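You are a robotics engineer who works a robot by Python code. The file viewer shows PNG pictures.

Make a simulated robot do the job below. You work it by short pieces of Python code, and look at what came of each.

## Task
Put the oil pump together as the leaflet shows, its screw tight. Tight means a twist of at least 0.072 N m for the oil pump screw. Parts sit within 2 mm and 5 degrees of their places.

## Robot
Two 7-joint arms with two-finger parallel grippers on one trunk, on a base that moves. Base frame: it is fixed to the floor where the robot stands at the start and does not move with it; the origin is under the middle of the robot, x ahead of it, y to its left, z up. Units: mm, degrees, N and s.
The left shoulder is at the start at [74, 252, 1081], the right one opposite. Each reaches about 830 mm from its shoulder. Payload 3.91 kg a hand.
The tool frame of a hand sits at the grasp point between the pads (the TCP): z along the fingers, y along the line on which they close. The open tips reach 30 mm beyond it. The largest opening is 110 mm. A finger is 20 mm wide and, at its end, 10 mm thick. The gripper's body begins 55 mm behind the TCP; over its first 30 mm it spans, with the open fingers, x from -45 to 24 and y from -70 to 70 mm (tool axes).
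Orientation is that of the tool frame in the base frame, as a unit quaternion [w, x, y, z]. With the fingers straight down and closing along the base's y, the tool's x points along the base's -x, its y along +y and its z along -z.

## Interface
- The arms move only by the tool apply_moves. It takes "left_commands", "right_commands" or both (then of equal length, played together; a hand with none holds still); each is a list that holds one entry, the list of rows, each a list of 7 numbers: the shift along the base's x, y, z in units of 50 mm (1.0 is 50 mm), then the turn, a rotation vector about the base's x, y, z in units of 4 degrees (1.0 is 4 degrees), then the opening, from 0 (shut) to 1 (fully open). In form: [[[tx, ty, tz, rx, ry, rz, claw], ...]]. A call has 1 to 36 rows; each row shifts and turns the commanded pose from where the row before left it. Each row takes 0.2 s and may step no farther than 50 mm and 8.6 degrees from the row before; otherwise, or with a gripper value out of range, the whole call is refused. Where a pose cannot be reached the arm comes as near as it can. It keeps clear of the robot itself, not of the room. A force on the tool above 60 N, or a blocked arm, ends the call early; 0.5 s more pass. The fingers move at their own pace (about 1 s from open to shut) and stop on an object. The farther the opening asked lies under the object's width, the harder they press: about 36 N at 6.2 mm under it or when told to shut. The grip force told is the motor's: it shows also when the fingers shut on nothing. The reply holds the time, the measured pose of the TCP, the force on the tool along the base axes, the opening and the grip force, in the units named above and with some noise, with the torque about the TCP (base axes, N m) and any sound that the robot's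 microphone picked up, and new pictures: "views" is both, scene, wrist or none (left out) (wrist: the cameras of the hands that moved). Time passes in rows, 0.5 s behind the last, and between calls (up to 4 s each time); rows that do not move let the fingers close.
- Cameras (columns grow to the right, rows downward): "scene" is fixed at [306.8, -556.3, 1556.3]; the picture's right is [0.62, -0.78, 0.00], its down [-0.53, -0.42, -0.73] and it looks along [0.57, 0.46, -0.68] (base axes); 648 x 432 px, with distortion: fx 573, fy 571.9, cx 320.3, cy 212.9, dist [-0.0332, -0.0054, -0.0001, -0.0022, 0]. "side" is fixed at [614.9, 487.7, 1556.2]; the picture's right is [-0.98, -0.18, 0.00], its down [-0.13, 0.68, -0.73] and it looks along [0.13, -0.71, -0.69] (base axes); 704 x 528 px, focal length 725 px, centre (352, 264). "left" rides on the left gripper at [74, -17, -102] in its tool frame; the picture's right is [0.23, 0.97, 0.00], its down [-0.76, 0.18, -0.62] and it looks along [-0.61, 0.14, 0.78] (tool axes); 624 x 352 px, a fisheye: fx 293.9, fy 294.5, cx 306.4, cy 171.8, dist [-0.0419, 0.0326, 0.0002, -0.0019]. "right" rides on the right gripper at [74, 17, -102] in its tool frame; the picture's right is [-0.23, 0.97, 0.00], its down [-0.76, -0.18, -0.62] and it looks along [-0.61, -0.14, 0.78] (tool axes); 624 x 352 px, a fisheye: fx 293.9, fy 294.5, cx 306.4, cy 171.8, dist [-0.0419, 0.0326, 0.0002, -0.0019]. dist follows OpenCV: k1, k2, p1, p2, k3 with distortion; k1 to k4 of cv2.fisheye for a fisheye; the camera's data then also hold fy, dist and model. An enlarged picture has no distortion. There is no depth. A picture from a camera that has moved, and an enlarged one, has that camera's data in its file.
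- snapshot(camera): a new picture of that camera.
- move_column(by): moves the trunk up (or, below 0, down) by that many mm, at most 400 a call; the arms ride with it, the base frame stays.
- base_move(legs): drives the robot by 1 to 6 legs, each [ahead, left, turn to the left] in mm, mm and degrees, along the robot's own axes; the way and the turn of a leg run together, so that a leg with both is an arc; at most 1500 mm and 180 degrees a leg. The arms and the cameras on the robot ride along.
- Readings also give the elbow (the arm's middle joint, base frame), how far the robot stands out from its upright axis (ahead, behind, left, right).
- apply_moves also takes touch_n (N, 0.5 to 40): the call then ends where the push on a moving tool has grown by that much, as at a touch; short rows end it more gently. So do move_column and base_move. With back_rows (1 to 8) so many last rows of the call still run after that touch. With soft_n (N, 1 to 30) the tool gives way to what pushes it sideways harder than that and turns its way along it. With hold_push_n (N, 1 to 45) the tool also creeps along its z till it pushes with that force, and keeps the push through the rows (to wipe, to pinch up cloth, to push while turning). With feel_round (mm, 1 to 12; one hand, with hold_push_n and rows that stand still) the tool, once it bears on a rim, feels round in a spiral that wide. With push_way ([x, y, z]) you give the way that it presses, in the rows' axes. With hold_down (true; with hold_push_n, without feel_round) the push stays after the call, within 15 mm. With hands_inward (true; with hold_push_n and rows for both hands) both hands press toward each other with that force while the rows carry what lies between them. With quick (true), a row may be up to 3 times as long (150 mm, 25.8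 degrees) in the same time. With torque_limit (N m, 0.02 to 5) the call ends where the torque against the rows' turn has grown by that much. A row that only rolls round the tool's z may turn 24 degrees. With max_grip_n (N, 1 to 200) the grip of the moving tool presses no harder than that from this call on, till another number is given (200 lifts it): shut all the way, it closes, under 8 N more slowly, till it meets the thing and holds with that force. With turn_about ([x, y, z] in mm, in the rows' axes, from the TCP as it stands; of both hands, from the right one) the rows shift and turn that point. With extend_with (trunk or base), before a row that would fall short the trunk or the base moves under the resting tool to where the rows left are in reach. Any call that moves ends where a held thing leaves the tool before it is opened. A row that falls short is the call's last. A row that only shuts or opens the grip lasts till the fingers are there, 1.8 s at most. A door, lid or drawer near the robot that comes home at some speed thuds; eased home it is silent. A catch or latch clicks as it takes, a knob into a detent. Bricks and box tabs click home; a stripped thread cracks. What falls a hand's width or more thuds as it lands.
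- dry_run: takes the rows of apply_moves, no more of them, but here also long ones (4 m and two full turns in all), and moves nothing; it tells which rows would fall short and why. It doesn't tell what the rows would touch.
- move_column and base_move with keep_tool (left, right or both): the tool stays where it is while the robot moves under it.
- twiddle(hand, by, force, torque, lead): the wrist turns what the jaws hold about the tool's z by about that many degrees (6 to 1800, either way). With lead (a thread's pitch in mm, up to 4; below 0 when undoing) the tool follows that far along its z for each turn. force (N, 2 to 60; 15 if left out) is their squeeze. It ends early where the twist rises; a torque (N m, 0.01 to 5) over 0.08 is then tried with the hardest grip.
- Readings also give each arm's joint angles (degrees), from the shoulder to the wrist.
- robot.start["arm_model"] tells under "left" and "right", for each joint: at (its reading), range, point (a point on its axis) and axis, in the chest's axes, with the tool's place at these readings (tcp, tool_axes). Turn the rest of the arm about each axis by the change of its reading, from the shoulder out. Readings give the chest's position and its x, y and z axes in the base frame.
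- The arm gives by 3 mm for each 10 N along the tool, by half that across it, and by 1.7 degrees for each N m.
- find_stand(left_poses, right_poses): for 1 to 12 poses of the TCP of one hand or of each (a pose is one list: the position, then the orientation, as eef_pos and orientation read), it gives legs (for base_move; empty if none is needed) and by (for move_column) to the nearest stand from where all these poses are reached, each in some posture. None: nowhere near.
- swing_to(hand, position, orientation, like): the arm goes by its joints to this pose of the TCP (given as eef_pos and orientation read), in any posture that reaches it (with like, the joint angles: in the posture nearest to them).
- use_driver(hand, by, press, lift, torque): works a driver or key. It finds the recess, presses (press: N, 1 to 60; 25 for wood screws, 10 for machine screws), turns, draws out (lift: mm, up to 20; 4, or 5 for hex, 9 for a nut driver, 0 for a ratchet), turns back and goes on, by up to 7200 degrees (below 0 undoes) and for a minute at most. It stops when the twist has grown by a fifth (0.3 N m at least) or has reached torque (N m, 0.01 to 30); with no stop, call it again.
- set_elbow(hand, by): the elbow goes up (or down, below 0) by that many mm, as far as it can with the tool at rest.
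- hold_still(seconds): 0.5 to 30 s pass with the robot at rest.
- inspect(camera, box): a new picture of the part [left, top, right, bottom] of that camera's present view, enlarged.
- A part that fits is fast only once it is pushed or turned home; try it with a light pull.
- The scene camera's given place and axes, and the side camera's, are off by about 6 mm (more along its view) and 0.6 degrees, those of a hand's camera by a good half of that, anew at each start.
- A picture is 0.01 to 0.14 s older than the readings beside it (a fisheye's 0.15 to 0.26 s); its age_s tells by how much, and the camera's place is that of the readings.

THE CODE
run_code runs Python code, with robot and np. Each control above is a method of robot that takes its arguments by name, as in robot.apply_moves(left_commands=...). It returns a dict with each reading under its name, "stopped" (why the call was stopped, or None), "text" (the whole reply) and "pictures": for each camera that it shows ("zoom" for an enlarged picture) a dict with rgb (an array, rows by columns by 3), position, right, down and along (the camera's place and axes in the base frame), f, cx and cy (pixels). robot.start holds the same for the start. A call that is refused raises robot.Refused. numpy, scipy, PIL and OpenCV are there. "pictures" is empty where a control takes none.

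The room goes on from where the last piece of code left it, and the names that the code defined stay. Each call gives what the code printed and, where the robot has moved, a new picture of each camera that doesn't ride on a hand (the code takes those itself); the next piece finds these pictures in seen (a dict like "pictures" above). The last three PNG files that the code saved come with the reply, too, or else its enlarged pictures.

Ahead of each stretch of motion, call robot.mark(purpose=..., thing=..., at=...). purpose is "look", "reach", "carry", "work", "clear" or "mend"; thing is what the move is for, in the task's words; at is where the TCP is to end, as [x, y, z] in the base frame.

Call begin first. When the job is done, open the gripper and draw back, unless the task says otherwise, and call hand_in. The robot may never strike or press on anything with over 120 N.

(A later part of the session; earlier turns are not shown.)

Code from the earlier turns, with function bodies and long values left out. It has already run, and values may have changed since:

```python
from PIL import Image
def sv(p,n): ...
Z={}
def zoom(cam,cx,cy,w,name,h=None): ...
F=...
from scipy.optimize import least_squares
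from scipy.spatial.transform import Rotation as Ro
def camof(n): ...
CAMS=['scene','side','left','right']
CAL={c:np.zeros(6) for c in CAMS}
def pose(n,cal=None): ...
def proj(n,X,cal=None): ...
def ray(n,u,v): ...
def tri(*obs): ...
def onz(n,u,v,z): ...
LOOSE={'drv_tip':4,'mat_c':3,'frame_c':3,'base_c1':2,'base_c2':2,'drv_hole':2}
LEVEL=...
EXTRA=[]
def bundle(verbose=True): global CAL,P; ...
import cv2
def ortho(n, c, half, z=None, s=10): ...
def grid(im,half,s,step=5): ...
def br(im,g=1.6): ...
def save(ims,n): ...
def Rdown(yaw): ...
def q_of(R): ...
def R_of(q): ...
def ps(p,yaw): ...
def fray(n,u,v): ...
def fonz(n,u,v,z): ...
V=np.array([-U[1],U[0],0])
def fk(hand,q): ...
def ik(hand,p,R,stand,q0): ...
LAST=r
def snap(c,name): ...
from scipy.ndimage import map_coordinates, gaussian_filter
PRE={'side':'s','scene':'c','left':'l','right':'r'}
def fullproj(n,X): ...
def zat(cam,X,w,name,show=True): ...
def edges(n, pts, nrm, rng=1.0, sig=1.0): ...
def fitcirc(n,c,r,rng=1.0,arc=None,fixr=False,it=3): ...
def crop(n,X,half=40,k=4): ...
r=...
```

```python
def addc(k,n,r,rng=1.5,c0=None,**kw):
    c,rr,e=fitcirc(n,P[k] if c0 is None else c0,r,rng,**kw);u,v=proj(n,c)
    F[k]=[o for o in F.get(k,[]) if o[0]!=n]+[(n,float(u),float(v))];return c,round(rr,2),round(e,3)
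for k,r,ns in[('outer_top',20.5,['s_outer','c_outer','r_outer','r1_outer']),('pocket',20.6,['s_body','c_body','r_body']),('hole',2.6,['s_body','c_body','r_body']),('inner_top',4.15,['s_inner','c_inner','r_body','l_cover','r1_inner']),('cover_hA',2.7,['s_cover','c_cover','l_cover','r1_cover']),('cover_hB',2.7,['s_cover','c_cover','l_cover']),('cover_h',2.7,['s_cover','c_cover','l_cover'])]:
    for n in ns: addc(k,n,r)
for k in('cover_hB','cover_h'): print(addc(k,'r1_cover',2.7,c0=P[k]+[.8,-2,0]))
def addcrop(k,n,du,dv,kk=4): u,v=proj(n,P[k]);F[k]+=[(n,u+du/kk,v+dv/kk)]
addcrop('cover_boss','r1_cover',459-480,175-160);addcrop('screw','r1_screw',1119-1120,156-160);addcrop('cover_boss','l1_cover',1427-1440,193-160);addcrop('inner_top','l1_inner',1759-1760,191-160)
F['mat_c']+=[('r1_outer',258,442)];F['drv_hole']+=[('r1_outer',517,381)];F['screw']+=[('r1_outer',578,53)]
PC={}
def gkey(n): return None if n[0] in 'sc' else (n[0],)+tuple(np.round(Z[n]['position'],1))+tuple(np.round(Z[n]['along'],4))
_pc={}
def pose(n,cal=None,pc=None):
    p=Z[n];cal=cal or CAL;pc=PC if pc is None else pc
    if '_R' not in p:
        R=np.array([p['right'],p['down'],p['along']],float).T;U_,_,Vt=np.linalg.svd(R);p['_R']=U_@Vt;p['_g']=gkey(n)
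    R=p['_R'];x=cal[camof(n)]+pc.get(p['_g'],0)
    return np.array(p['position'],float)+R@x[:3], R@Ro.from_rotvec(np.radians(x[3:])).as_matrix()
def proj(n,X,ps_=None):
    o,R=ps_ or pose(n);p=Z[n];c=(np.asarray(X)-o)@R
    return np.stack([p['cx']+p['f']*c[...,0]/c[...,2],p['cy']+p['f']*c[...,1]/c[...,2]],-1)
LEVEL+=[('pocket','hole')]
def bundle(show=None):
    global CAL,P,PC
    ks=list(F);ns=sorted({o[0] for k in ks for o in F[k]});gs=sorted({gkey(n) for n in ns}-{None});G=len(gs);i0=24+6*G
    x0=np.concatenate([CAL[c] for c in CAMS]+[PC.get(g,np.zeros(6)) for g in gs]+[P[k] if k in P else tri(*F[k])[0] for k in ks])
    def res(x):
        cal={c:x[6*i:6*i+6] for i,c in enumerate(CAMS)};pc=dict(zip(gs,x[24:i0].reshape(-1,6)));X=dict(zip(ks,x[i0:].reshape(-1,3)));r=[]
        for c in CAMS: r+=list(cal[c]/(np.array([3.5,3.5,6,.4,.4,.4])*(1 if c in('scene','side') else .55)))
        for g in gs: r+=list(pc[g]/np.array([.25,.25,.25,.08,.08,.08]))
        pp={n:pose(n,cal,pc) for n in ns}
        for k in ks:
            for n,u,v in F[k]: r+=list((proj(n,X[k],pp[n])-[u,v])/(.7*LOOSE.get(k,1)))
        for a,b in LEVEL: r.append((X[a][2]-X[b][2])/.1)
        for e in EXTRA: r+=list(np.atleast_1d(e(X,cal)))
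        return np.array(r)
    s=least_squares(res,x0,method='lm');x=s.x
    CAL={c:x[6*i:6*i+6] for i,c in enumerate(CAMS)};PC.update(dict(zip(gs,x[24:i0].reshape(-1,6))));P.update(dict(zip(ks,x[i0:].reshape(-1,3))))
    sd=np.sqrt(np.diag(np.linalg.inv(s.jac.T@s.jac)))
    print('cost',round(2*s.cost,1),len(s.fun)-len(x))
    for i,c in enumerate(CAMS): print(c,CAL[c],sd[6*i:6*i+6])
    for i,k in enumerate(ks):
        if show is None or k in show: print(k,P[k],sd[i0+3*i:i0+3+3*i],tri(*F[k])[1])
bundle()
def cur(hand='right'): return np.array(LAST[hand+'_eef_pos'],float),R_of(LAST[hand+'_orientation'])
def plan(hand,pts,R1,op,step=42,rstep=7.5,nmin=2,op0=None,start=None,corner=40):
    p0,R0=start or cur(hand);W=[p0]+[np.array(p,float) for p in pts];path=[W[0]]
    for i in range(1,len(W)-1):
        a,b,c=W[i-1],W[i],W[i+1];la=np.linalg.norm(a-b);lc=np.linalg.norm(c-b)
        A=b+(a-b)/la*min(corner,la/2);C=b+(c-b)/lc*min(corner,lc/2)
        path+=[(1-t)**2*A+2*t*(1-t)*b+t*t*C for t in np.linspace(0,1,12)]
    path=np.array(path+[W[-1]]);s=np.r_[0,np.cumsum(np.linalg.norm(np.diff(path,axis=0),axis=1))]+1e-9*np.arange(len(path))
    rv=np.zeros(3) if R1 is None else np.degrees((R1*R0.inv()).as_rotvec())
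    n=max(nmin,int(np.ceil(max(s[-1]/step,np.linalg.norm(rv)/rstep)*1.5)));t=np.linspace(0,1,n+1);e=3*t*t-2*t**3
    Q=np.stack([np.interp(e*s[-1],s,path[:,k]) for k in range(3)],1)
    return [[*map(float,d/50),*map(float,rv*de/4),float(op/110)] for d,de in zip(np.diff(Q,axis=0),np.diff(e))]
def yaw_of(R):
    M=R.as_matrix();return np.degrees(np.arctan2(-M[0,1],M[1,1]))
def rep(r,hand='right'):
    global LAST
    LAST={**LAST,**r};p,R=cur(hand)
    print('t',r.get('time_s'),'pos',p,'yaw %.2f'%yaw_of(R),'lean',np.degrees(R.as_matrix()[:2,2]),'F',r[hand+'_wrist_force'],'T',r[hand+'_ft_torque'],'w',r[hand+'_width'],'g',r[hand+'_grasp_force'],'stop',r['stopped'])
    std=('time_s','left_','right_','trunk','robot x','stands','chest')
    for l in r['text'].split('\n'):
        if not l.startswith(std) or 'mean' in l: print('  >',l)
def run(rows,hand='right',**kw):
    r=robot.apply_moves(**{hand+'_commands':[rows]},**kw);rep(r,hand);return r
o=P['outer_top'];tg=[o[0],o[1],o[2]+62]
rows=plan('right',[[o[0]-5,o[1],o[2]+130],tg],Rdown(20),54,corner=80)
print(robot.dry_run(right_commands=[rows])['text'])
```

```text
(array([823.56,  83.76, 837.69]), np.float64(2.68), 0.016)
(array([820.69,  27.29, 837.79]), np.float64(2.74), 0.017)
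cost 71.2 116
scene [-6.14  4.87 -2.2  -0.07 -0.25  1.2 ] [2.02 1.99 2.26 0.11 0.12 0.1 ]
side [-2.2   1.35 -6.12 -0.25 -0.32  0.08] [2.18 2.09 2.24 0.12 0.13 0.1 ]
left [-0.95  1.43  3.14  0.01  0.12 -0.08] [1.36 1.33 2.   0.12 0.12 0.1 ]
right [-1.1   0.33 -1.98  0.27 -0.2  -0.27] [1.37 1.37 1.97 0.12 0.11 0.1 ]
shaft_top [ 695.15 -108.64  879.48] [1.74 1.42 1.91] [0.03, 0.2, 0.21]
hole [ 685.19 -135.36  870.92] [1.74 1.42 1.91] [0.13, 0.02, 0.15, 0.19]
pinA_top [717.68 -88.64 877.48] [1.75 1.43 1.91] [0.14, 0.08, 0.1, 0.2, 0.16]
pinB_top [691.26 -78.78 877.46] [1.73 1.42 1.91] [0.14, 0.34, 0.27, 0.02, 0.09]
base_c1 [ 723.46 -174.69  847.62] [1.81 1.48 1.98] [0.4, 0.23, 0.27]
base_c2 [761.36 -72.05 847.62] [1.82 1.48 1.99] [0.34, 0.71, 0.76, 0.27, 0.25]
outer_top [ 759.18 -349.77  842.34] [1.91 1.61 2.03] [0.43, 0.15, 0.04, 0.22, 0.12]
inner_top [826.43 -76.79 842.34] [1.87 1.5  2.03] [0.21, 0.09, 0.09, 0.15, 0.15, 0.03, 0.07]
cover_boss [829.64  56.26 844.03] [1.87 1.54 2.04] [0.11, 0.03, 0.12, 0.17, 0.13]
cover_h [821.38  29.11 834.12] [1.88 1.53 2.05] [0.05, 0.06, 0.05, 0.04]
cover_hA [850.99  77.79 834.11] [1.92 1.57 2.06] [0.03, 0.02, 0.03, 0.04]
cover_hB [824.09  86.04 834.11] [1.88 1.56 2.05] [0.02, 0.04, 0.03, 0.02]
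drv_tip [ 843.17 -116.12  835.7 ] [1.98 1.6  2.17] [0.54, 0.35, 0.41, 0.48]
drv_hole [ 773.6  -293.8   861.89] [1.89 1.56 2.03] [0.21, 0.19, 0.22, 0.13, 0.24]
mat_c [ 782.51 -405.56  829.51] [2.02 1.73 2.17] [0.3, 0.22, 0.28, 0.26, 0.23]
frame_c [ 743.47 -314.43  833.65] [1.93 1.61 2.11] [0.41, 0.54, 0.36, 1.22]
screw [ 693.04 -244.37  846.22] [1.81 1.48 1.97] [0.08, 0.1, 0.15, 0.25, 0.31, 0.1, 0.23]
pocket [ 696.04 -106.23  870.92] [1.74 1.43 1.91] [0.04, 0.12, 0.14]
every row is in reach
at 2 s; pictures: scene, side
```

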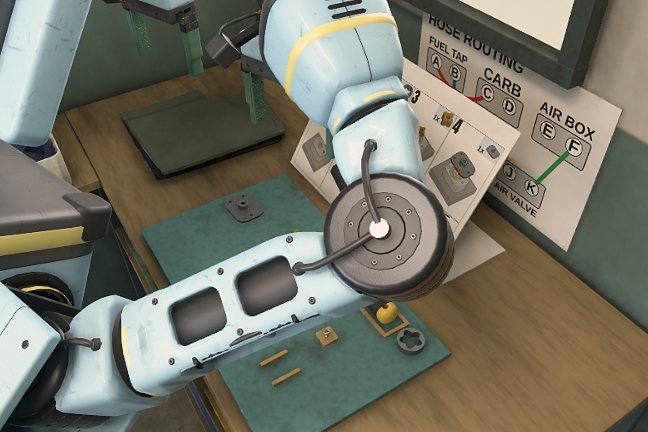

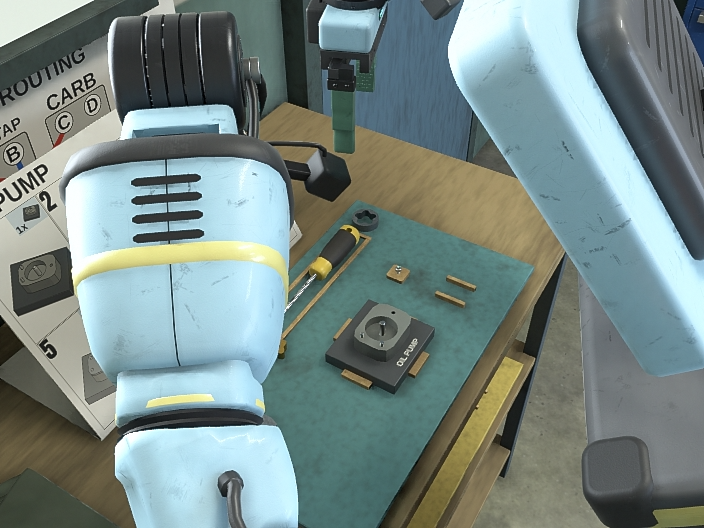

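```python
robot.mark(purpose='reach',thing='outer rotor',at=[float(o[0]),float(o[1]),float(o[2]+25)])
print(tg);r=run(rows);print(r['right_joint angles'],r['chest position'])
snap('right','r2');zat('right',P['outer_top'],150,'r2_outer');zat('side',P['outer_top']+[0,0,25],118,'s2_outer')
print(fitcirc('r2_outer',P['outer_top'],20.5,3))
```

```text
[np.float64(759.1847646760735), np.float64(-349.7668866313113), np.float64(904.3406713793265)]
t 5.3 pos [ 759.  -349.7  904.4] yaw 19.58 lean [0.34 0.06] F [-0.4, 0.5, 0.2] T [0.0, 0.02, 0.05] w 53.5 g 0.1 stop None
  > right joints allow a turn about the tool's z of: [160.0, -180.0]
[121.7, 76.1, -88.5, 108.8, 90.8, -91.6, 13.1] [355.1, 76.3, 1092.6]
(array([ 759.11, -347.77,  842.34]), np.float64(20.676534908748337), 0.0019473177753401077)
at 5 s; pictures: scene, side, r2.png, r2_outer.png, s2_outer.png
```

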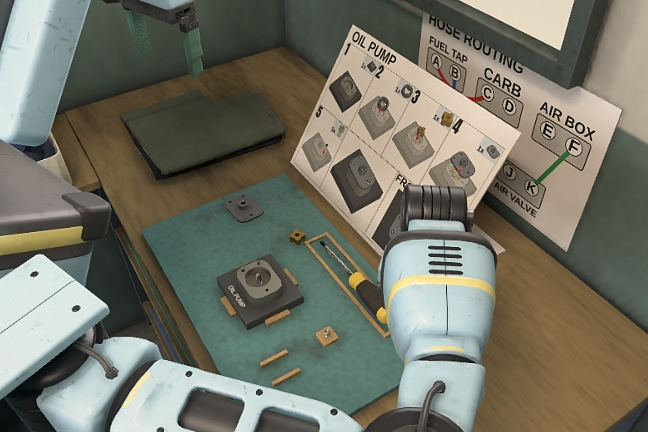

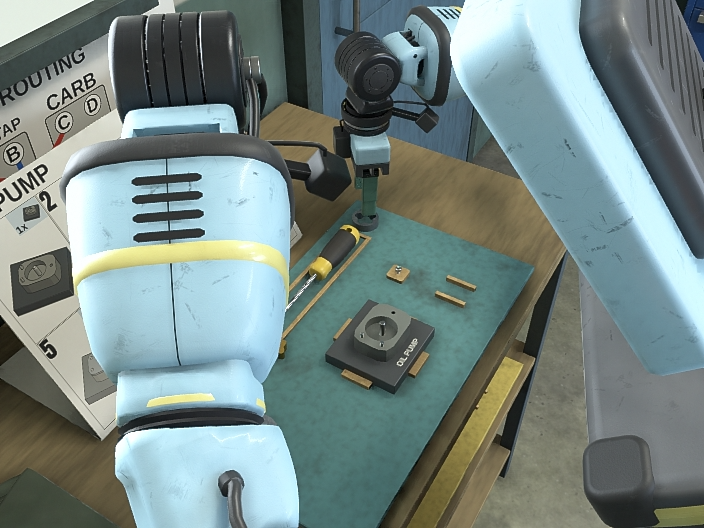

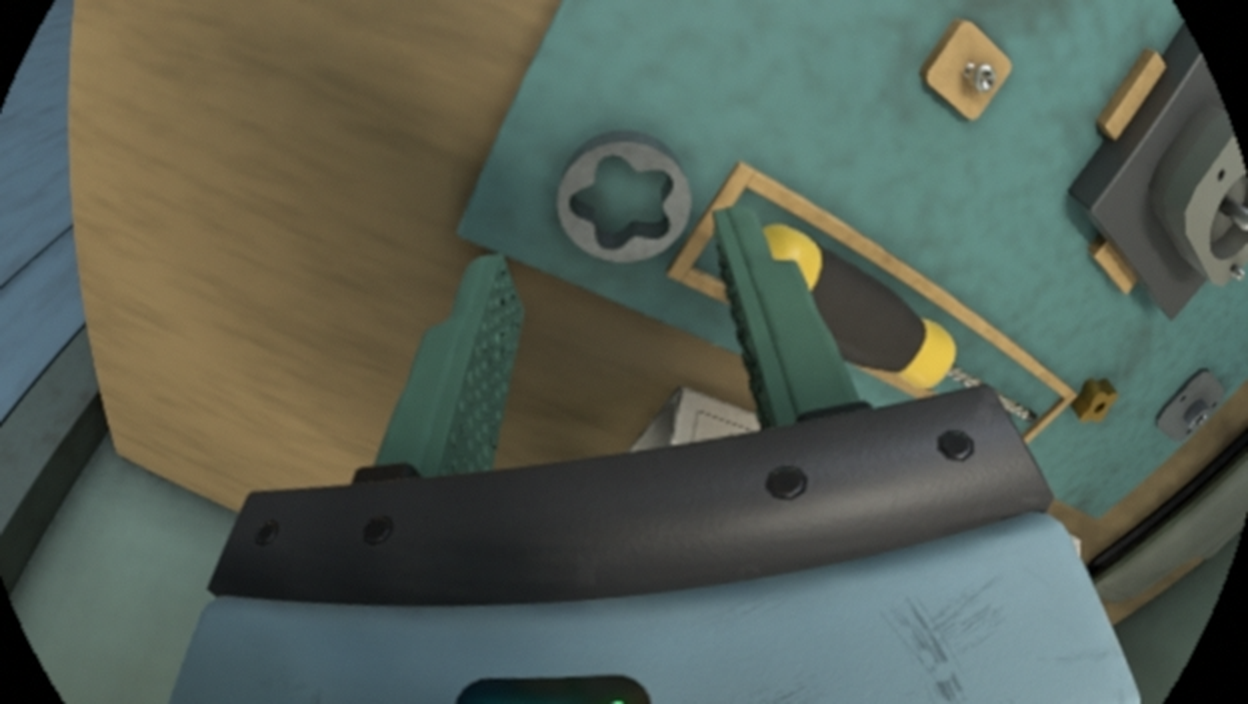

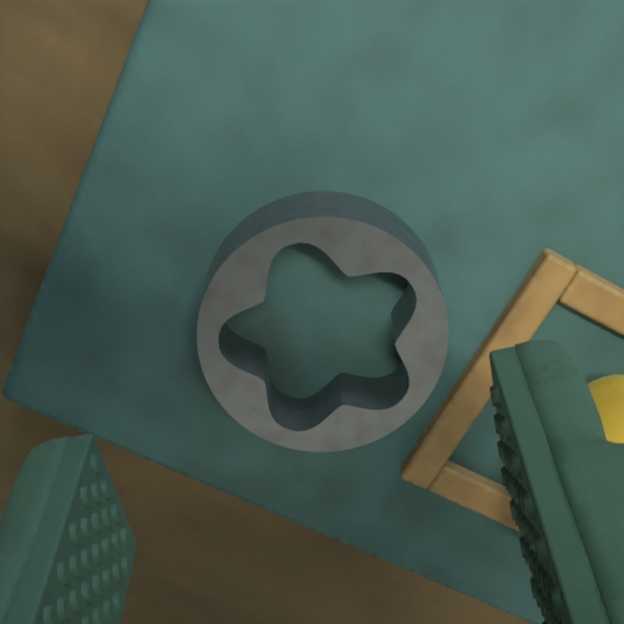

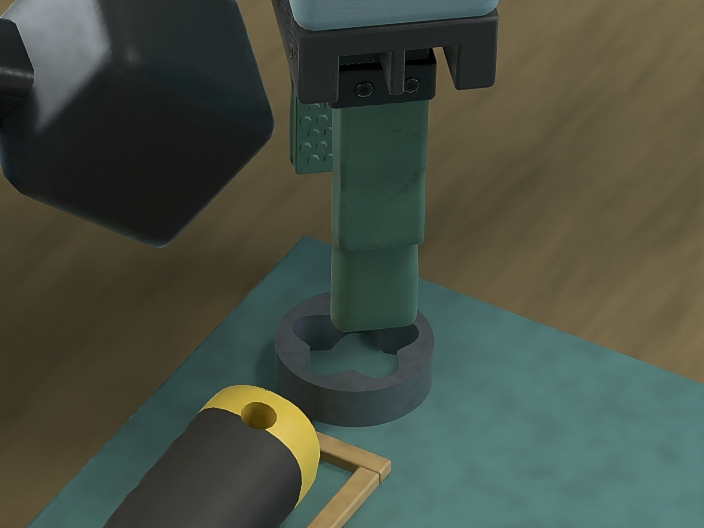

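```python
print(addc('outer_top','r2_outer',20.5,3))
for nm,k in[('r2_inner','inner_top'),('r2_body','hole'),('r2_screw','screw')]: zat('right',P[k],70,nm,False)
def tool(X,hand='right'): p,R=cur(hand);return p+R.apply(X)
w=LAST['right_width']
zat('right',tool([5,w/2,28]),60,'r2_fp',False);zat('right',tool([5,-w/2,28]),60,'r2_fm',False)
save([crop(n,P[k],60,3) for n,k in[('r2_inner','inner_top'),('r2_body','hole'),('r2_screw','screw')]],'a.png')
def draw(n,pts,g=1.5,col=(255,0,0)):
    im=br(Z[n]['rgb'],g)
    for u,v in np.atleast_2d(proj(n,np.array(pts))): cv2.circle(im,(int(round(u*16)),int(round(v*16))),24,col,-1,cv2.LINE_AA,4)
    return im
fp=[tool([x,s*w/2,z]) for x in(-10,10) for s in(-1,1) for z in(30,20,10,0)]
save([draw('r2_fm',fp),draw('r2_fp',fp)],'b.png');save([draw('s2_outer',fp)],'c.png')
for n in['r2_fm','r2_fp','r2_outer']:
    p,R=cur();print(R.inv().apply(Z[n]['position']-p),np.round(R.as_matrix().T@Z[n]['_R'],4).T.tolist())
print(LAST['right_orientation'])
```

```text
(array([ 759.11, -347.77,  842.34]), np.float64(20.68), 0.002)
[  73.92   17.17 -102.36] [[-0.2249, 0.9744, -0.0009], [-0.7611, -0.1763, -0.6242], [-0.6083, -0.1397, 0.7813]]
[  73.92   17.17 -102.36] [[-0.2249, 0.9744, -0.0009], [-0.7611, -0.1763, -0.6242], [-0.6083, -0.1397, 0.7813]]
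[  73.92   17.17 -102.36] [[-0.2249, 0.9744, -0.0009], [-0.7611, -0.1763, -0.6242], [-0.6083, -0.1397, 0.7813]]
[0.003, -0.17, 0.985, 0.0]
at 5 s; pictures: a.png, b.png, c.png
```

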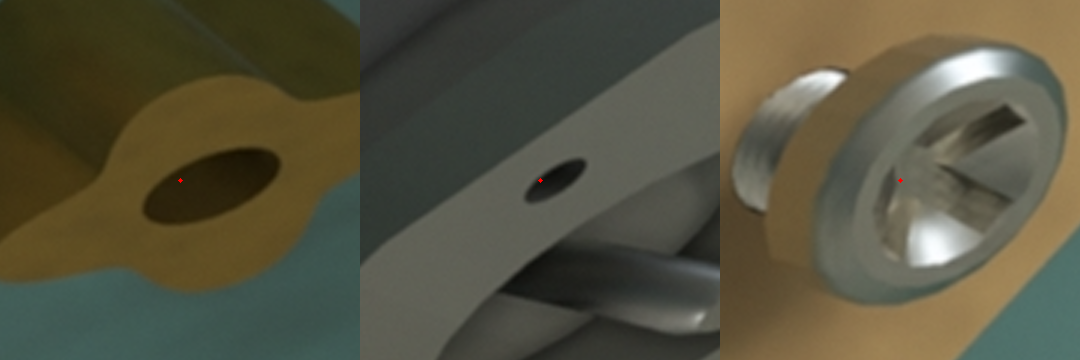

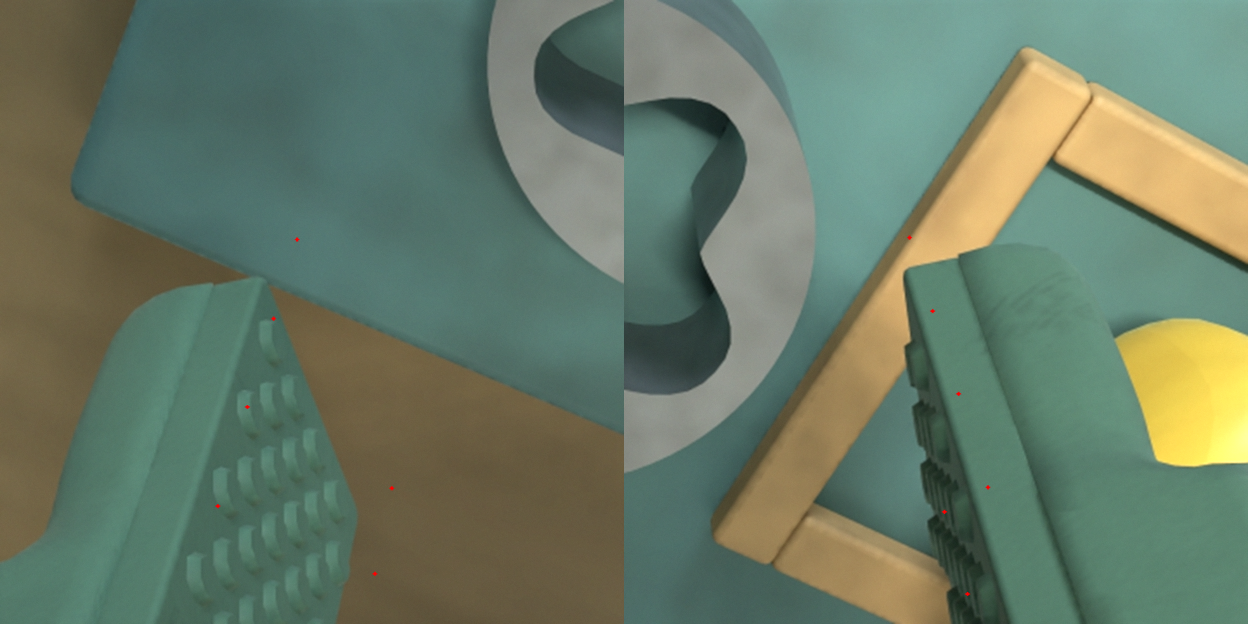

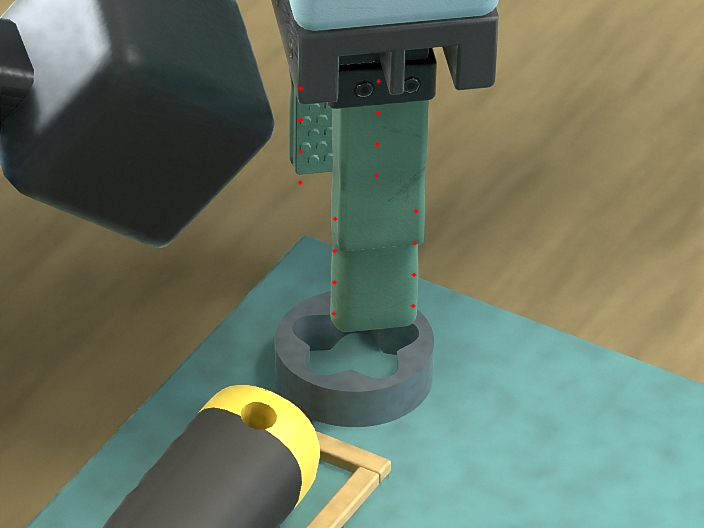

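```python
addcrop('inner_top','r2_inner',212-180,186.5-180,3);addcrop('hole','r2_body',555-540,180.5-180,3);addcrop('screw','r2_screw',953-900,183-180,3)
MT={'right':(np.array([74,17.1,-102.2]),np.array([[-0.2253,0.9743,0],[-0.7611,-0.176,-0.6243],[-0.6083,-0.1406,0.7812]]).T)}
def tpose(n,cal=None):
    cal=cal or CAL;o,R=MT[camof(n)];x=cal[camof(n)];return o+R@x[:3],R@Ro.from_rotvec(np.radians(x[3:])).as_matrix()
T0=(np.array(robot.start['right_eef_pos']),R_of(robot.start['right_orientation']));T2=cur()
F['fing']=[];P['fing']=np.array([10,1,30.])
_tri=tri
def tri(*o): return _tri(*o) if len(o)>1 else (None,[])
def ex_f(X,cal):
    a,d,z=X['fing'];r=[(a-10)/.3,(d-1)/.7,(z-30)/1.]
    for n,sx,sy,w,uv in[('r2_fm',1,-1,53.5,(264,277)),('r2_fm',-1,-1,53.5,(357,517)),('r2_fp',1,1,53.5,(280,269))]:
        r+=list((proj(n,[sx*a,sy*(w/2+d),z],tpose(n,cal))-uv)/4)
    for n,T,w,uv in[('s2_outer',T2,53.5,(297,174)),('s_rfing',T0,110.2,(314,373))]:
        r+=list((proj(n,T[0]+T[1].apply([-a,-(w/2+d),z]),pose(n,cal))-uv)/2.5)
    return r
EXTRA[:]=[ex_f]
bundle();print(np.round(ex_f(P,CAL),1));print(PC)
```

```text
cost 50825.9 134
scene [ 67.61 -61.77 -45.59  -3.85  -6.25   1.36] [1.33 1.48 1.2  0.08 0.09 0.08]
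side [ -75.95 -171.4  -114.83   -8.62    4.24  -11.73] [1.91 1.7  1.36 0.08 0.09 0.08]
left [-35.56  33.23 -89.48   4.32   7.72  -1.27] [0.77 1.02 0.97 0.1  0.1  0.09]
right [ -7.13  15.   -51.64   4.47   1.65  -2.62] [0.35 0.63 0.89 0.08 0.07 0.08]
shaft_top [ 653.43 -116.28  927.35] [0.44 0.37 1.05] [3.53, 0.37, 3.26]
hole [ 644.49 -144.78  918.95] [0.41 0.36 1.04] [2.1, 2.21, 0.6, 4.47, 1.92]
pinA_top [675.04 -92.34 921.88] [0.47 0.38 1.05] [3.83, 0.82, 0.35, 1.51, 1.46]
pinB_top [647.18 -85.56 922.63] [0.47 0.38 1.05] [4.08, 0.25, 0.35, 1.89, 2.0]
base_c1 [ 684.79 -177.74  884.18] [0.47 0.43 1.11] [0.77, 0.94, 0.98]
base_c2 [716.24 -68.93 883.95] [0.55 0.43 1.11] [2.17, 0.93, 5.4, 1.3, 1.17]
outer_top [ 734.68 -351.68  868.76] [0.39 0.38 1.11] [2.31, 3.5, 0.49, 1.38, 1.87, 1.52]
inner_top [785.11 -65.47 868.25] [0.55 0.41 1.12] [0.96, 5.38, 2.18, 9.42, 0.86, 2.04, 1.32, 2.62]
cover_boss [780.5   75.92 863.92] [0.7  0.52 1.18] [1.22, 0.42, 1.38, 0.87, 0.58]
cover_h [772.36  46.68 852.6 ] [0.68 0.49 1.19] [2.21, 0.74, 1.71, 0.59]
cover_hA [800.28 102.66 851.94] [0.76 0.55 1.19] [2.24, 0.45, 2.02, 0.93]
cover_hB [771.18 107.75 852.75] [0.74 0.55 1.19] [2.31, 1.12, 1.46, 0.87]
drv_tip [ 806.52 -103.73  853.54] [0.78 0.63 1.41] [6.0, 3.16, 9.42, 0.71]
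drv_hole [ 747.92 -293.51  890.17] [0.45 0.42 1.15] [2.33, 1.18, 0.84, 1.68, 2.17]
mat_c [ 761.36 -405.34  852.67] [0.58 0.57 1.3 ] [8.76, 0.66, 4.25, 3.59, 4.63]
frame_c [ 714.06 -315.76  865.89] [0.55 0.52 1.26] [3.35, 1.22, 0.47, 3.14]
screw [ 656.87 -249.43  890.6 ] [0.36 0.34 1.05] [2.29, 2.27, 3.02, 2.91, 0.99, 2.52, 2.72, 0.79]
pocket [ 652.84 -113.32  918.83] [0.45 0.38 1.04] [2.08, 0.28, 1.99]
fing [ 6.3   9.14 64.94] [0.19 0.25 0.86] []
[ -12.3   11.6   34.9   28.   -13.1   12.4  -45.3   -6.8    2.1  -30.1   41.5   -4.3 -136.7]
{('l', np.float64(412.7), np.float64(40.2), np.float64(1257.4), np.float64(0.6068), np.float64(0.1409), np.float64(-0.7822)): array([-3.25,  0.51, -1.28,  1.08, -1.09, -1.42]), ('l', np.float64(713.6), np.float64(115.2), np.float64(1257.2), np.float64(0.6058), np.float64(0.142), np.float64(-0.7828)): array([ 2.65,  0.05,  0.76, -0.51,  2.11,  1.25]), ('r', np.float64(363.6), np.float64(-220.5), np.float64(1269.0), np.float64(0.6077), np.float64(-0.1403), np.float64(-0.7817)): array([-4.24,  4.45,  1.58, -2.17, -1.82,  0.19]), ('r', np.float64(663.2), np.float64(-144.8), np.float64(1268.9), np.float64(0.6059), np.float64(-0.1418), np.float64(-0.7827)): array([-2.17,  2.77, -1.39, -1.21,  0.27, -1.18]), ('r', np.float64(683.0), np.float64(-358.4), np.float64(1006.3), np.float64(0.6246), np.float64(0.0731), np.float64(-0.7775)): array([ 1.57,  1.76,  0.47,  0.26, -0.26, -0.24])}
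at 5 s; pictures: none, as the robot has not moved
```

```python
T0=(np.array(robot.start['left_eef_pos']),R_of(robot.start['left_orientation']))
bundle();print(np.round(ex_f(P,CAL),1));print(*PC.values(),sep='\n')
```

```text
cost 92.3 134
scene [-7.07  5.39  0.51 -0.05 -0.39  1.3 ] [1.47 1.49 1.15 0.09 0.1  0.08]
side [-3.94 -1.06 -7.64 -0.48 -0.13 -0.13] [1.3  1.07 1.38 0.06 0.08 0.08]
left [-0.05  1.6   1.8   0.12  0.29 -0.  ] [0.73 0.97 0.95 0.1  0.1  0.09]
right [ 0.18 -0.94 -2.73  0.41 -0.13 -0.21] [0.24 0.58 0.88 0.08 0.07 0.08]
shaft_top [ 693.15 -106.6   880.27] [0.38 0.34 1.  ] [0.09, 0.19, 0.26]
hole [ 683.2  -133.3   871.66] [0.36 0.33 1.  ] [0.09, 0.04, 0.21, 0.09, 0.13]
pinA_top [715.64 -86.59 878.23] [0.4  0.35 1.  ] [0.21, 0.1, 0.13, 0.21, 0.16]
pinB_top [689.28 -76.79 878.23] [0.39 0.35 1.  ] [0.21, 0.33, 0.25, 0.03, 0.12]
base_c1 [ 721.3  -172.35  848.3 ] [0.44 0.4  1.05] [0.42, 0.23, 0.27]
base_c2 [759.18 -69.89 848.3 ] [0.5  0.4  1.05] [0.35, 0.7, 0.79, 0.29, 0.23]
outer_top [ 756.81 -346.79  842.84] [0.4  0.34 1.06] [0.36, 0.12, 0.05, 0.24, 0.1, 0.06]
inner_top [824.11 -74.49 842.86] [0.51 0.37 1.06] [0.19, 0.03, 0.14, 0.05, 0.15, 0.09, 0.1, 0.08]
cover_boss [827.41  58.34 844.58] [0.64 0.47 1.1 ] [0.1, 0.03, 0.11, 0.15, 0.12]
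cover_h [819.11  31.24 834.69] [0.62 0.45 1.1 ] [0.06, 0.06, 0.07, 0.06]
cover_hA [848.69  79.9  834.67] [0.7  0.5  1.11] [0.03, 0.03, 0.06, 0.07]
cover_hB [821.85  88.09 834.7 ] [0.67 0.5  1.1 ] [0.03, 0.04, 0.02, 0.03]
drv_tip [ 840.83 -113.7   836.09] [0.76 0.6  1.3 ] [0.41, 0.31, 0.37, 0.46]
drv_hole [ 771.35 -291.09  862.26] [0.46 0.39 1.09] [0.13, 0.18, 0.15, 0.08, 0.2]
mat_c [ 780.09 -402.36  829.86] [0.59 0.54 1.22] [0.43, 0.2, 0.31, 0.35, 0.29]
frame_c [ 741.18 -311.59  834.2 ] [0.56 0.49 1.18] [0.47, 0.52, 0.35, 1.26]
screw [ 690.9  -241.8   847.02] [0.35 0.3  1.01] [0.05, 0.07, 0.19, 0.3, 0.32, 0.05, 0.28, 0.01]
pocket [ 694.02 -104.17  871.68] [0.39 0.35 1.  ] [0.02, 0.11, 0.12]
fing [ 9.72  1.06 30.04] [0.15 0.2  0.86] []
[-0.9  0.1  0.   0.3 -0.4  0.5 -0.9  0.  -0.1 -1.2 -0.7 -0.5 -1.4]
[-0.11  0.1   0.06 -0.05 -0.   -0.07]
[ 0.1  -0.07 -0.05  0.07  0.04  0.07]
[-0.03  0.06  0.16 -0.   -0.07  0.04]
[-0.03  0.12 -0.12 -0.05  0.05 -0.08]
[-0.12  0.13 -0.06  0.01 -0.05 -0.01]
at 5 s; pictures: none, as the robot has not moved
```

```python
def lobes(n,c,N,ph,co,rng=1.2,it=4,fixshape=False,fixc=False,mask=None):
    # r(a)=sum co[k] cos(k N (a-ph))
    a=np.radians(np.arange(0,360,2.));a=a if mask is None else a[mask(np.degrees(a))];D=np.c_[np.cos(a),np.sin(a),0*a];c=np.array(c,float);co=np.array(co,float);K=np.arange(len(co))
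    rf=lambda a,ph,co:np.cos(np.outer(a-np.radians(ph),K*N))@co
    for k in range(it):
        r0=rf(a,ph,co);t,w=edges(n,c+r0[:,None]*D,D,rng if k<2 else .5);m=w>0.1*np.median(w[w>0]);Q=(c+(r0+t)[:,None]*D)[m,:2]
        def res(x):
            d=Q-(c[:2] if fixc else x[:2]);return np.hypot(*d.T)-rf(np.arctan2(d[:,1],d[:,0]),x[2],co if fixshape else x[3:])
        s=least_squares(res,np.r_[c[:2],ph,co],loss='cauchy',f_scale=.1);c[:2]=s.x[:2];ph=s.x[2];co=s.x[3:]
    return c,ph,co,float(np.median(abs(s.fun)))
c,phO,coO,e=lobes('r2_outer',P['outer_top'],5,-85,[14.6,2.4,-.3,0,0,0]);print(c,phO,coO,e)
for n in['s_outer','c_outer']: print(lobes(n,P['outer_top'],5,phO,coO))
for n in['s_inner','c_inner','r1_inner']: c,phI,coI,e=lobes(n,P['inner_top'],4,-43,[11.5,2.3,-.2,0,0]);print(c,phI,coI,e)
ang=lambda d:np.degrees(np.arctan2(d[1],d[0]))
print('body axis',ang(P['hole']-(P['pinA_top']+P['pinB_top'])/2),ang(P['hole']-P['pocket']),'cover axis',ang(P['cover_h']-(P['cover_hA']+P['cover_hB'])/2))
o=P['outer_top'];tg=[o[0],o[1],o[2]+30-5.3]
robot.mark(purpose='reach',thing='outer rotor',at=[float(a) for a in tg])
r=run(plan('right',[[o[0],o[1],o[2]+42],tg],Rdown(20),53.5,step=15))
r=run([[0,0,0,0,0,0,0.0]])
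zat('right',P['outer_top'],130,'r3_outer');zat('side',P['outer_top'],118,'s3_outer')
print(fitcirc('r3_outer',P['outer_top'],20.5,2),lobes('r3_outer',P['outer_top'],5,phO,coO))
```

```text
[ 756.74 -346.79  842.84] -84.38945379257888 [14.72  2.53 -0.2  -0.01 -0.03  0.01] 0.013434030447392331
(array([ 756.93, -346.79,  842.84]), np.float64(-84.07584028114277), array([14.71,  2.53, -0.2 , -0.  , -0.03,  0.01]), 0.03625896315661947)
(array([ 756.81, -346.8 ,  842.84]), np.float64(-84.40397320646787), array([14.73,  2.53, -0.2 , -0.02, -0.03,  0.01]), 0.024739640377571703)
[824.13 -74.45 842.86] -41.91739198215867 [11.57  2.56  0.01  0.   -0.  ] 0.025176654036200397
[823.96 -74.59 842.86] -42.01456403315376 [11.53  2.56 -0.   -0.01 -0.  ] 0.02720576282920728
[824.06 -74.59 842.86] -41.98815563252153 [11.59  2.57  0.   -0.    0.01] 0.013604282944924329
body axis -110.45889965768704 -110.36864213012842 cover axis -107.02953676538517
t 6.5 pos [ 757.5 -348.3  868.8] yaw 20.15 lean [-0.27  0.19] F [0.6, 0.4, 0.8] T [0.01, -0.01, -0.01] w 53.5 g 0.0 stop None
  > right joints allow a turn about the tool's z of: [150.0, -180.0]
t 7.5 pos [ 757.5 -348.3  868.9] yaw 20.15 lean [-0.27  0.19] F [0.9, -0.3, -0.2] T [0.0, 0.0, 0.04] w 40.1 g 35.6 stop None
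  > left_mean force: [0.28, -0.24, 0.33]
  > right_mean force: [-0.13, 0.07, 0.21]
  > right joints allow a turn about the tool's z of: [150.0, -180.0]
(array([ 757.48, -346.13,  842.84]), np.float64(20.82608484036448), 0.023452247716060137) (array([ 757.47, -346.14,  842.84]), np.float64(-84.35152039458714), array([14.92,  2.57, -0.2 , -0.01, -0.04,  0.01]), 0.013449472861794654)
at 8 s; pictures: scene, side, r3_outer.png, s3_outer.png
```

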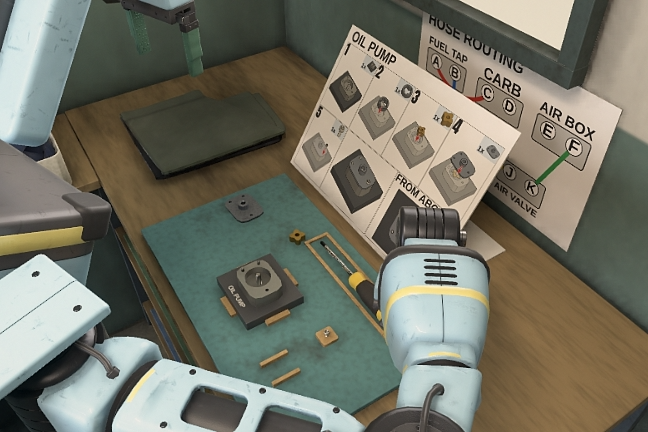

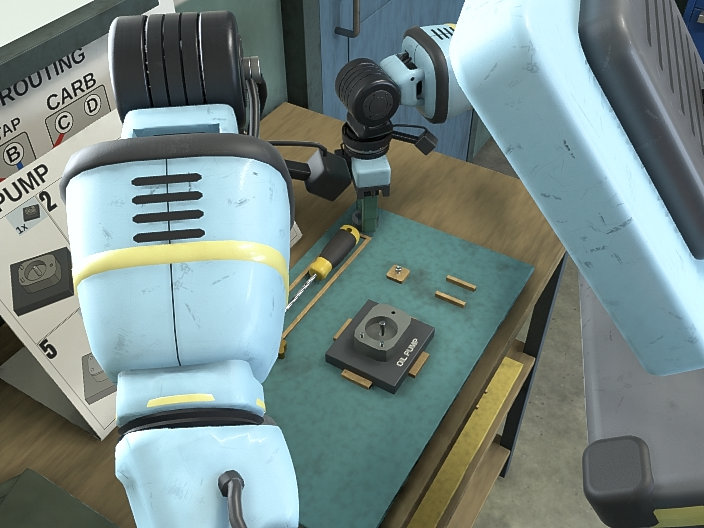

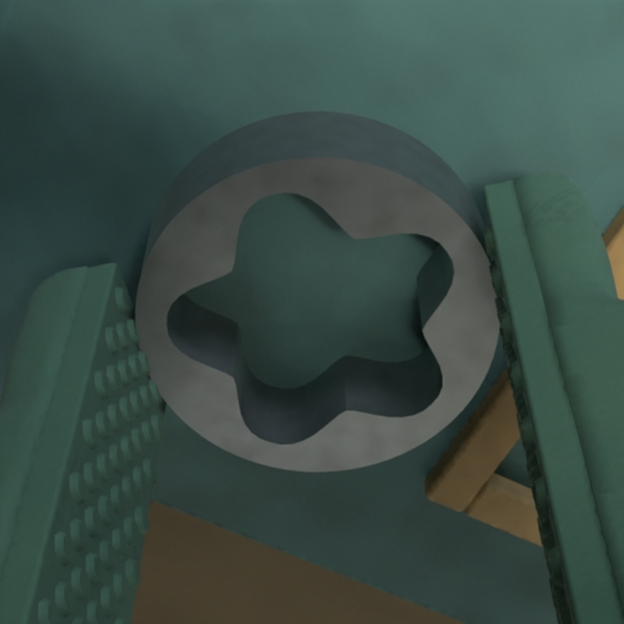

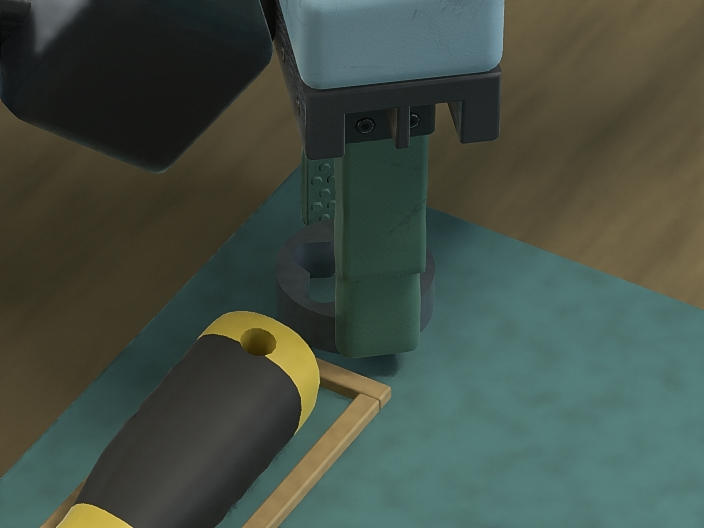

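```python
def tcp_from(n):
    o,Rm=MT['right'];pose(n);R=Z[n]['_R']@Rm.T;return Z[n]['position']-R@o,Ro.from_matrix(R)
def t_onz(n,u,v,z):
    o,R=tpose(n);p=Z[n];d=R@np.array([(u-p['cx'])/p['f'],(v-p['cy'])/p['f'],1]);return o+d*(z-o[2])/d[2]
def totool(n,X):
    o,R=pose(n);ot,Rt=tpose(n);return ot+Rt@(R.T@(np.asarray(X)-o))
print(tcp_from('r3_outer')[0],tcp_from('r2_outer')[0])
print(t_onz('r3_outer',117,262,30),t_onz('r3_outer',485,186,30))
c,rr,e=fitcirc('r3_outer',P['outer_top'],20.5,2);o=pose('r3_outer')[0]
c2,r2,e=fitcirc('r2_outer',P['outer_top'],20.5,2);print(c2,r2)
ct=o+(c-o)*r2/rr;print(ct,totool('r3_outer',ct))
print(fitcirc('s3_outer',P['outer_top'],20.55,1.5,arc=np.r_[-40:40:2.],fixr=True))
w=LAST['right_width'];fp=[tool([x,s*(w/2+1.06),z]) for x in(-9.72,9.72) for s in(-1,1) for z in(30,20,10,0)]
Image.fromarray(draw('s3_outer',fp)[130:400,250:470]).resize((880,1080),Image.LANCZOS).save('a.png')
print(r['text'])
```

```text
[ 755.98 -346.55  869.29] [ 759.03 -349.48  904.54]
[  9.71 -21.01  30.  ] [ 9.72 21.17 30.  ]
[ 756.75 -346.78  842.84] 20.561466339708712
[ 756.48 -346.26  844.5 ] [-0.69 -0.   24.79]
(array([ 756.69, -346.24,  842.84]), 20.55, 0.03625765273184681)
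time_s: 7.5
left_eef_pos: [787.8, 132.4, 1155.0]
left_orientation: [0.001, 0.0, 1.0, -0.001]
left_wrist_force: [-0.6, 0.1, -0.5]
left_mean force: [0.28, -0.24, 0.33]
left_ft_torque: [-0.03, -0.03, -0.02]
left_width: 109.9
left_grasp_force: 0.0
left_joint angles: [143.2, 15.2, -74.3, 80.3, -70.9, 113.7, -107.8]
left_elbow: [674.5, 385.3, 1212.2]
right_eef_pos: [757.5, -348.3, 868.9]
right_orientation: [-0.002, -0.175, 0.985, 0.002]
right_wrist_force: [0.9, -0.3, -0.2]
right_mean force: [-0.13, 0.07, 0.21]
right_ft_torque: [0.0, 0.0, 0.04]
right_width: 40.1
right_grasp_force: 35.6
right_joint angles: [121.1, 75.9, -94.0, 109.1, 89.1, -86.5, 13.1]
right_elbow: [483.7, -492.4, 1077.6]
right joints allow a turn about the tool's z of: [150.0, -180.0]
trunk travel left (down, up): [-345.0, 169.0]
robot x, y, heading: [299.0, 76.4, 0.3]
stands out: [534.0, 307.0, 385.0, 635.0]
chest position: [355.3, 76.3, 1092.1]
chest axes: [[0.8567, 0.0014, -0.5157], [-0.0016, 1.0, 0.0], [0.5157, 0.0009, 0.8567]]
at 8 s; pictures: a.png
```

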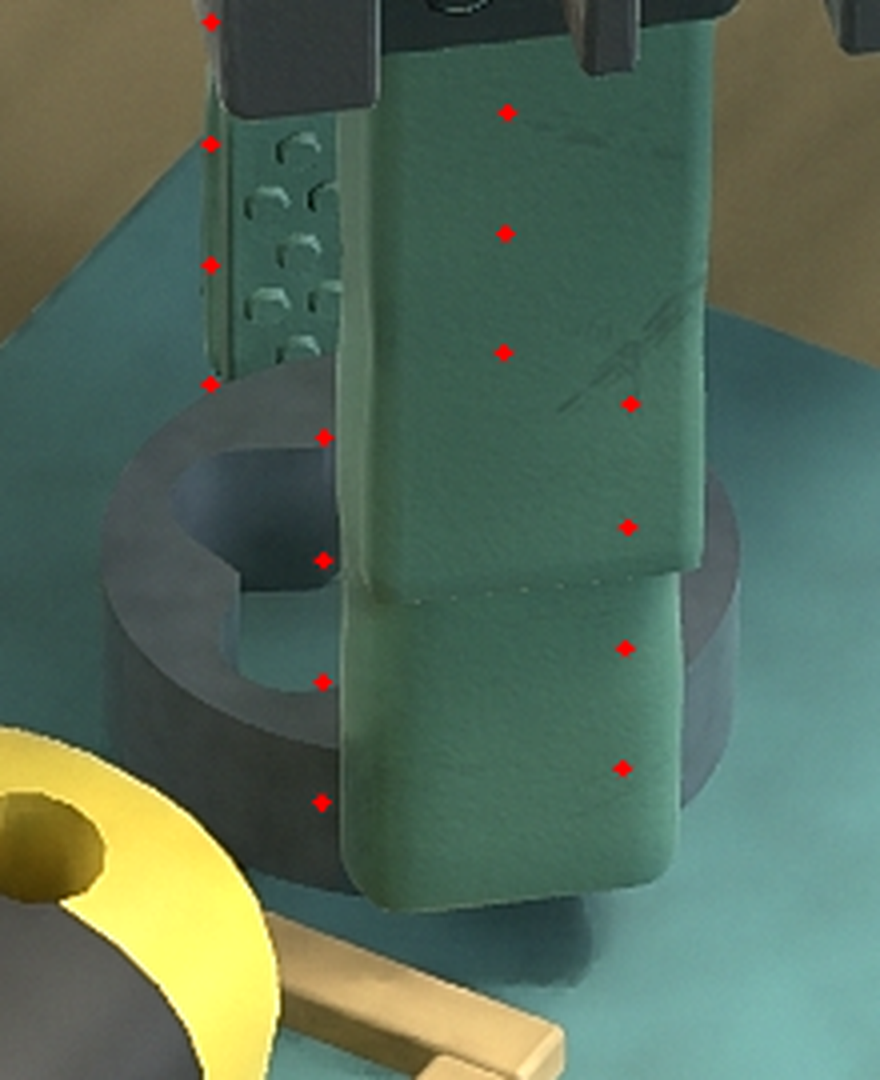

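```python
np.set_printoptions(precision=3)
for n,p,q in[('r_body',robot.start['right_eef_pos'],robot.start['right_orientation']),('r1_outer',[738.9,-162.8,1166.1],[-0.001,-0.001,1.0,-0.001]),('r2_outer',T2[0],q_of(T2[1])),('r3_outer',LAST['right_eef_pos'],LAST['right_orientation'])]:
    pp,R=tcp_from(n);print(n,pp-p,np.degrees((R*R_of(q).inv()).as_rotvec()),R_of(q).inv().apply(Z[n]['position']-p),Z[n]['position'])
def fkw(r,hand='right'):
    a,b,_=fk(hand,r[hand+'_joint angles']);C=np.array(r['chest axes']).T;return np.array(r['chest position'])+C@a,Ro.from_matrix(C@b)
print(fkw(LAST)[0],fkw(robot.start)[0])
for i in range(3):
    s=robot.snapshot(camera='right');print(s.keys(),s['pictures']['right']['position'],s['pictures']['right']['along'])
np.set_printoptions(precision=2)
```

```text
r_body [-0.276  1.142 -0.367] [ 0.121 -0.066  0.022] [  74.404   17.996 -101.788] [ 363.6 -220.5 1269. ]
r1_outer [-1.994  0.762  0.405] [ 0.121  0.033 -0.233] [  75.87    17.946 -102.684] [ 663.2 -144.8 1268.9]
r2_outer [0.026 0.216 0.141] [0.048 0.016 0.021] [  73.915   17.174 -102.357] [ 683.  -358.4 1006.3]
r3_outer [-1.517  1.755  0.391] [-0.031  0.065 -0.047] [  74.685   19.342 -102.67 ] [ 681.2 -356.2  971.9]
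[ 754.584 -346.925  869.11 ] [ 436.855 -239.045 1167.12 ]
dict_keys(['stopped', 'text', 'taken', 'pictures']) [ 681.2 -356.2  971.9] [ 0.615  0.079 -0.784]
dict_keys(['stopped', 'text', 'taken', 'pictures']) [ 681.2 -356.2  971.9] [ 0.615  0.079 -0.784]
dict_keys(['stopped', 'text', 'taken', 'pictures']) [ 681.2 -356.2  971.9] [ 0.615  0.079 -0.784]
at 8 s; pictures: none, as the robot has not moved
```

```python
HT=np.array([-0.69,0,24.79])
R1=Rdown(66.1);pk=P['pocket'];tg=pk+[0,0,12+6]-R1.apply(HT)
p0,R0=tcp_from('r3_outer');p0=p0-[0,0,1.0]
rows=plan('right',[p0+[0,0,85],[tg[0],tg[1],p0[2]+85],tg],R1,0,start=(p0,cur()[1]),corner=45)
print(len(rows),tg,robot.dry_run(right_commands=[rows])['text'])
robot.mark(purpose='carry',thing='outer rotor',at=[float(tg[0]),float(tg[1]),float(tg[2]-12)])
r=run(rows)
snap('right','r4');zat('right',P['pocket']-8*V,190,'r4_body');zat('side',P['pocket'],100,'s4_body');print(tcp_from('r4_body')[0])
```

```text
13 [ 693.74 -104.8   914.47] every row is in reach
t 10.6 pos [ 692.4 -105.6  913.9] yaw 66.17 lean [ 0.13 -0.19] F [-0.9, 0.3, -0.3] T [-0.01, 0.0, 0.0] w 40.1 g 36.1 stop None
  > right joints allow a turn about the tool's z of: [150.0, -180.0]
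[ 693.07 -105.37  913.93]
at 11 s; pictures: scene, side, r4.png, r4_body.png, s4_body.png
```

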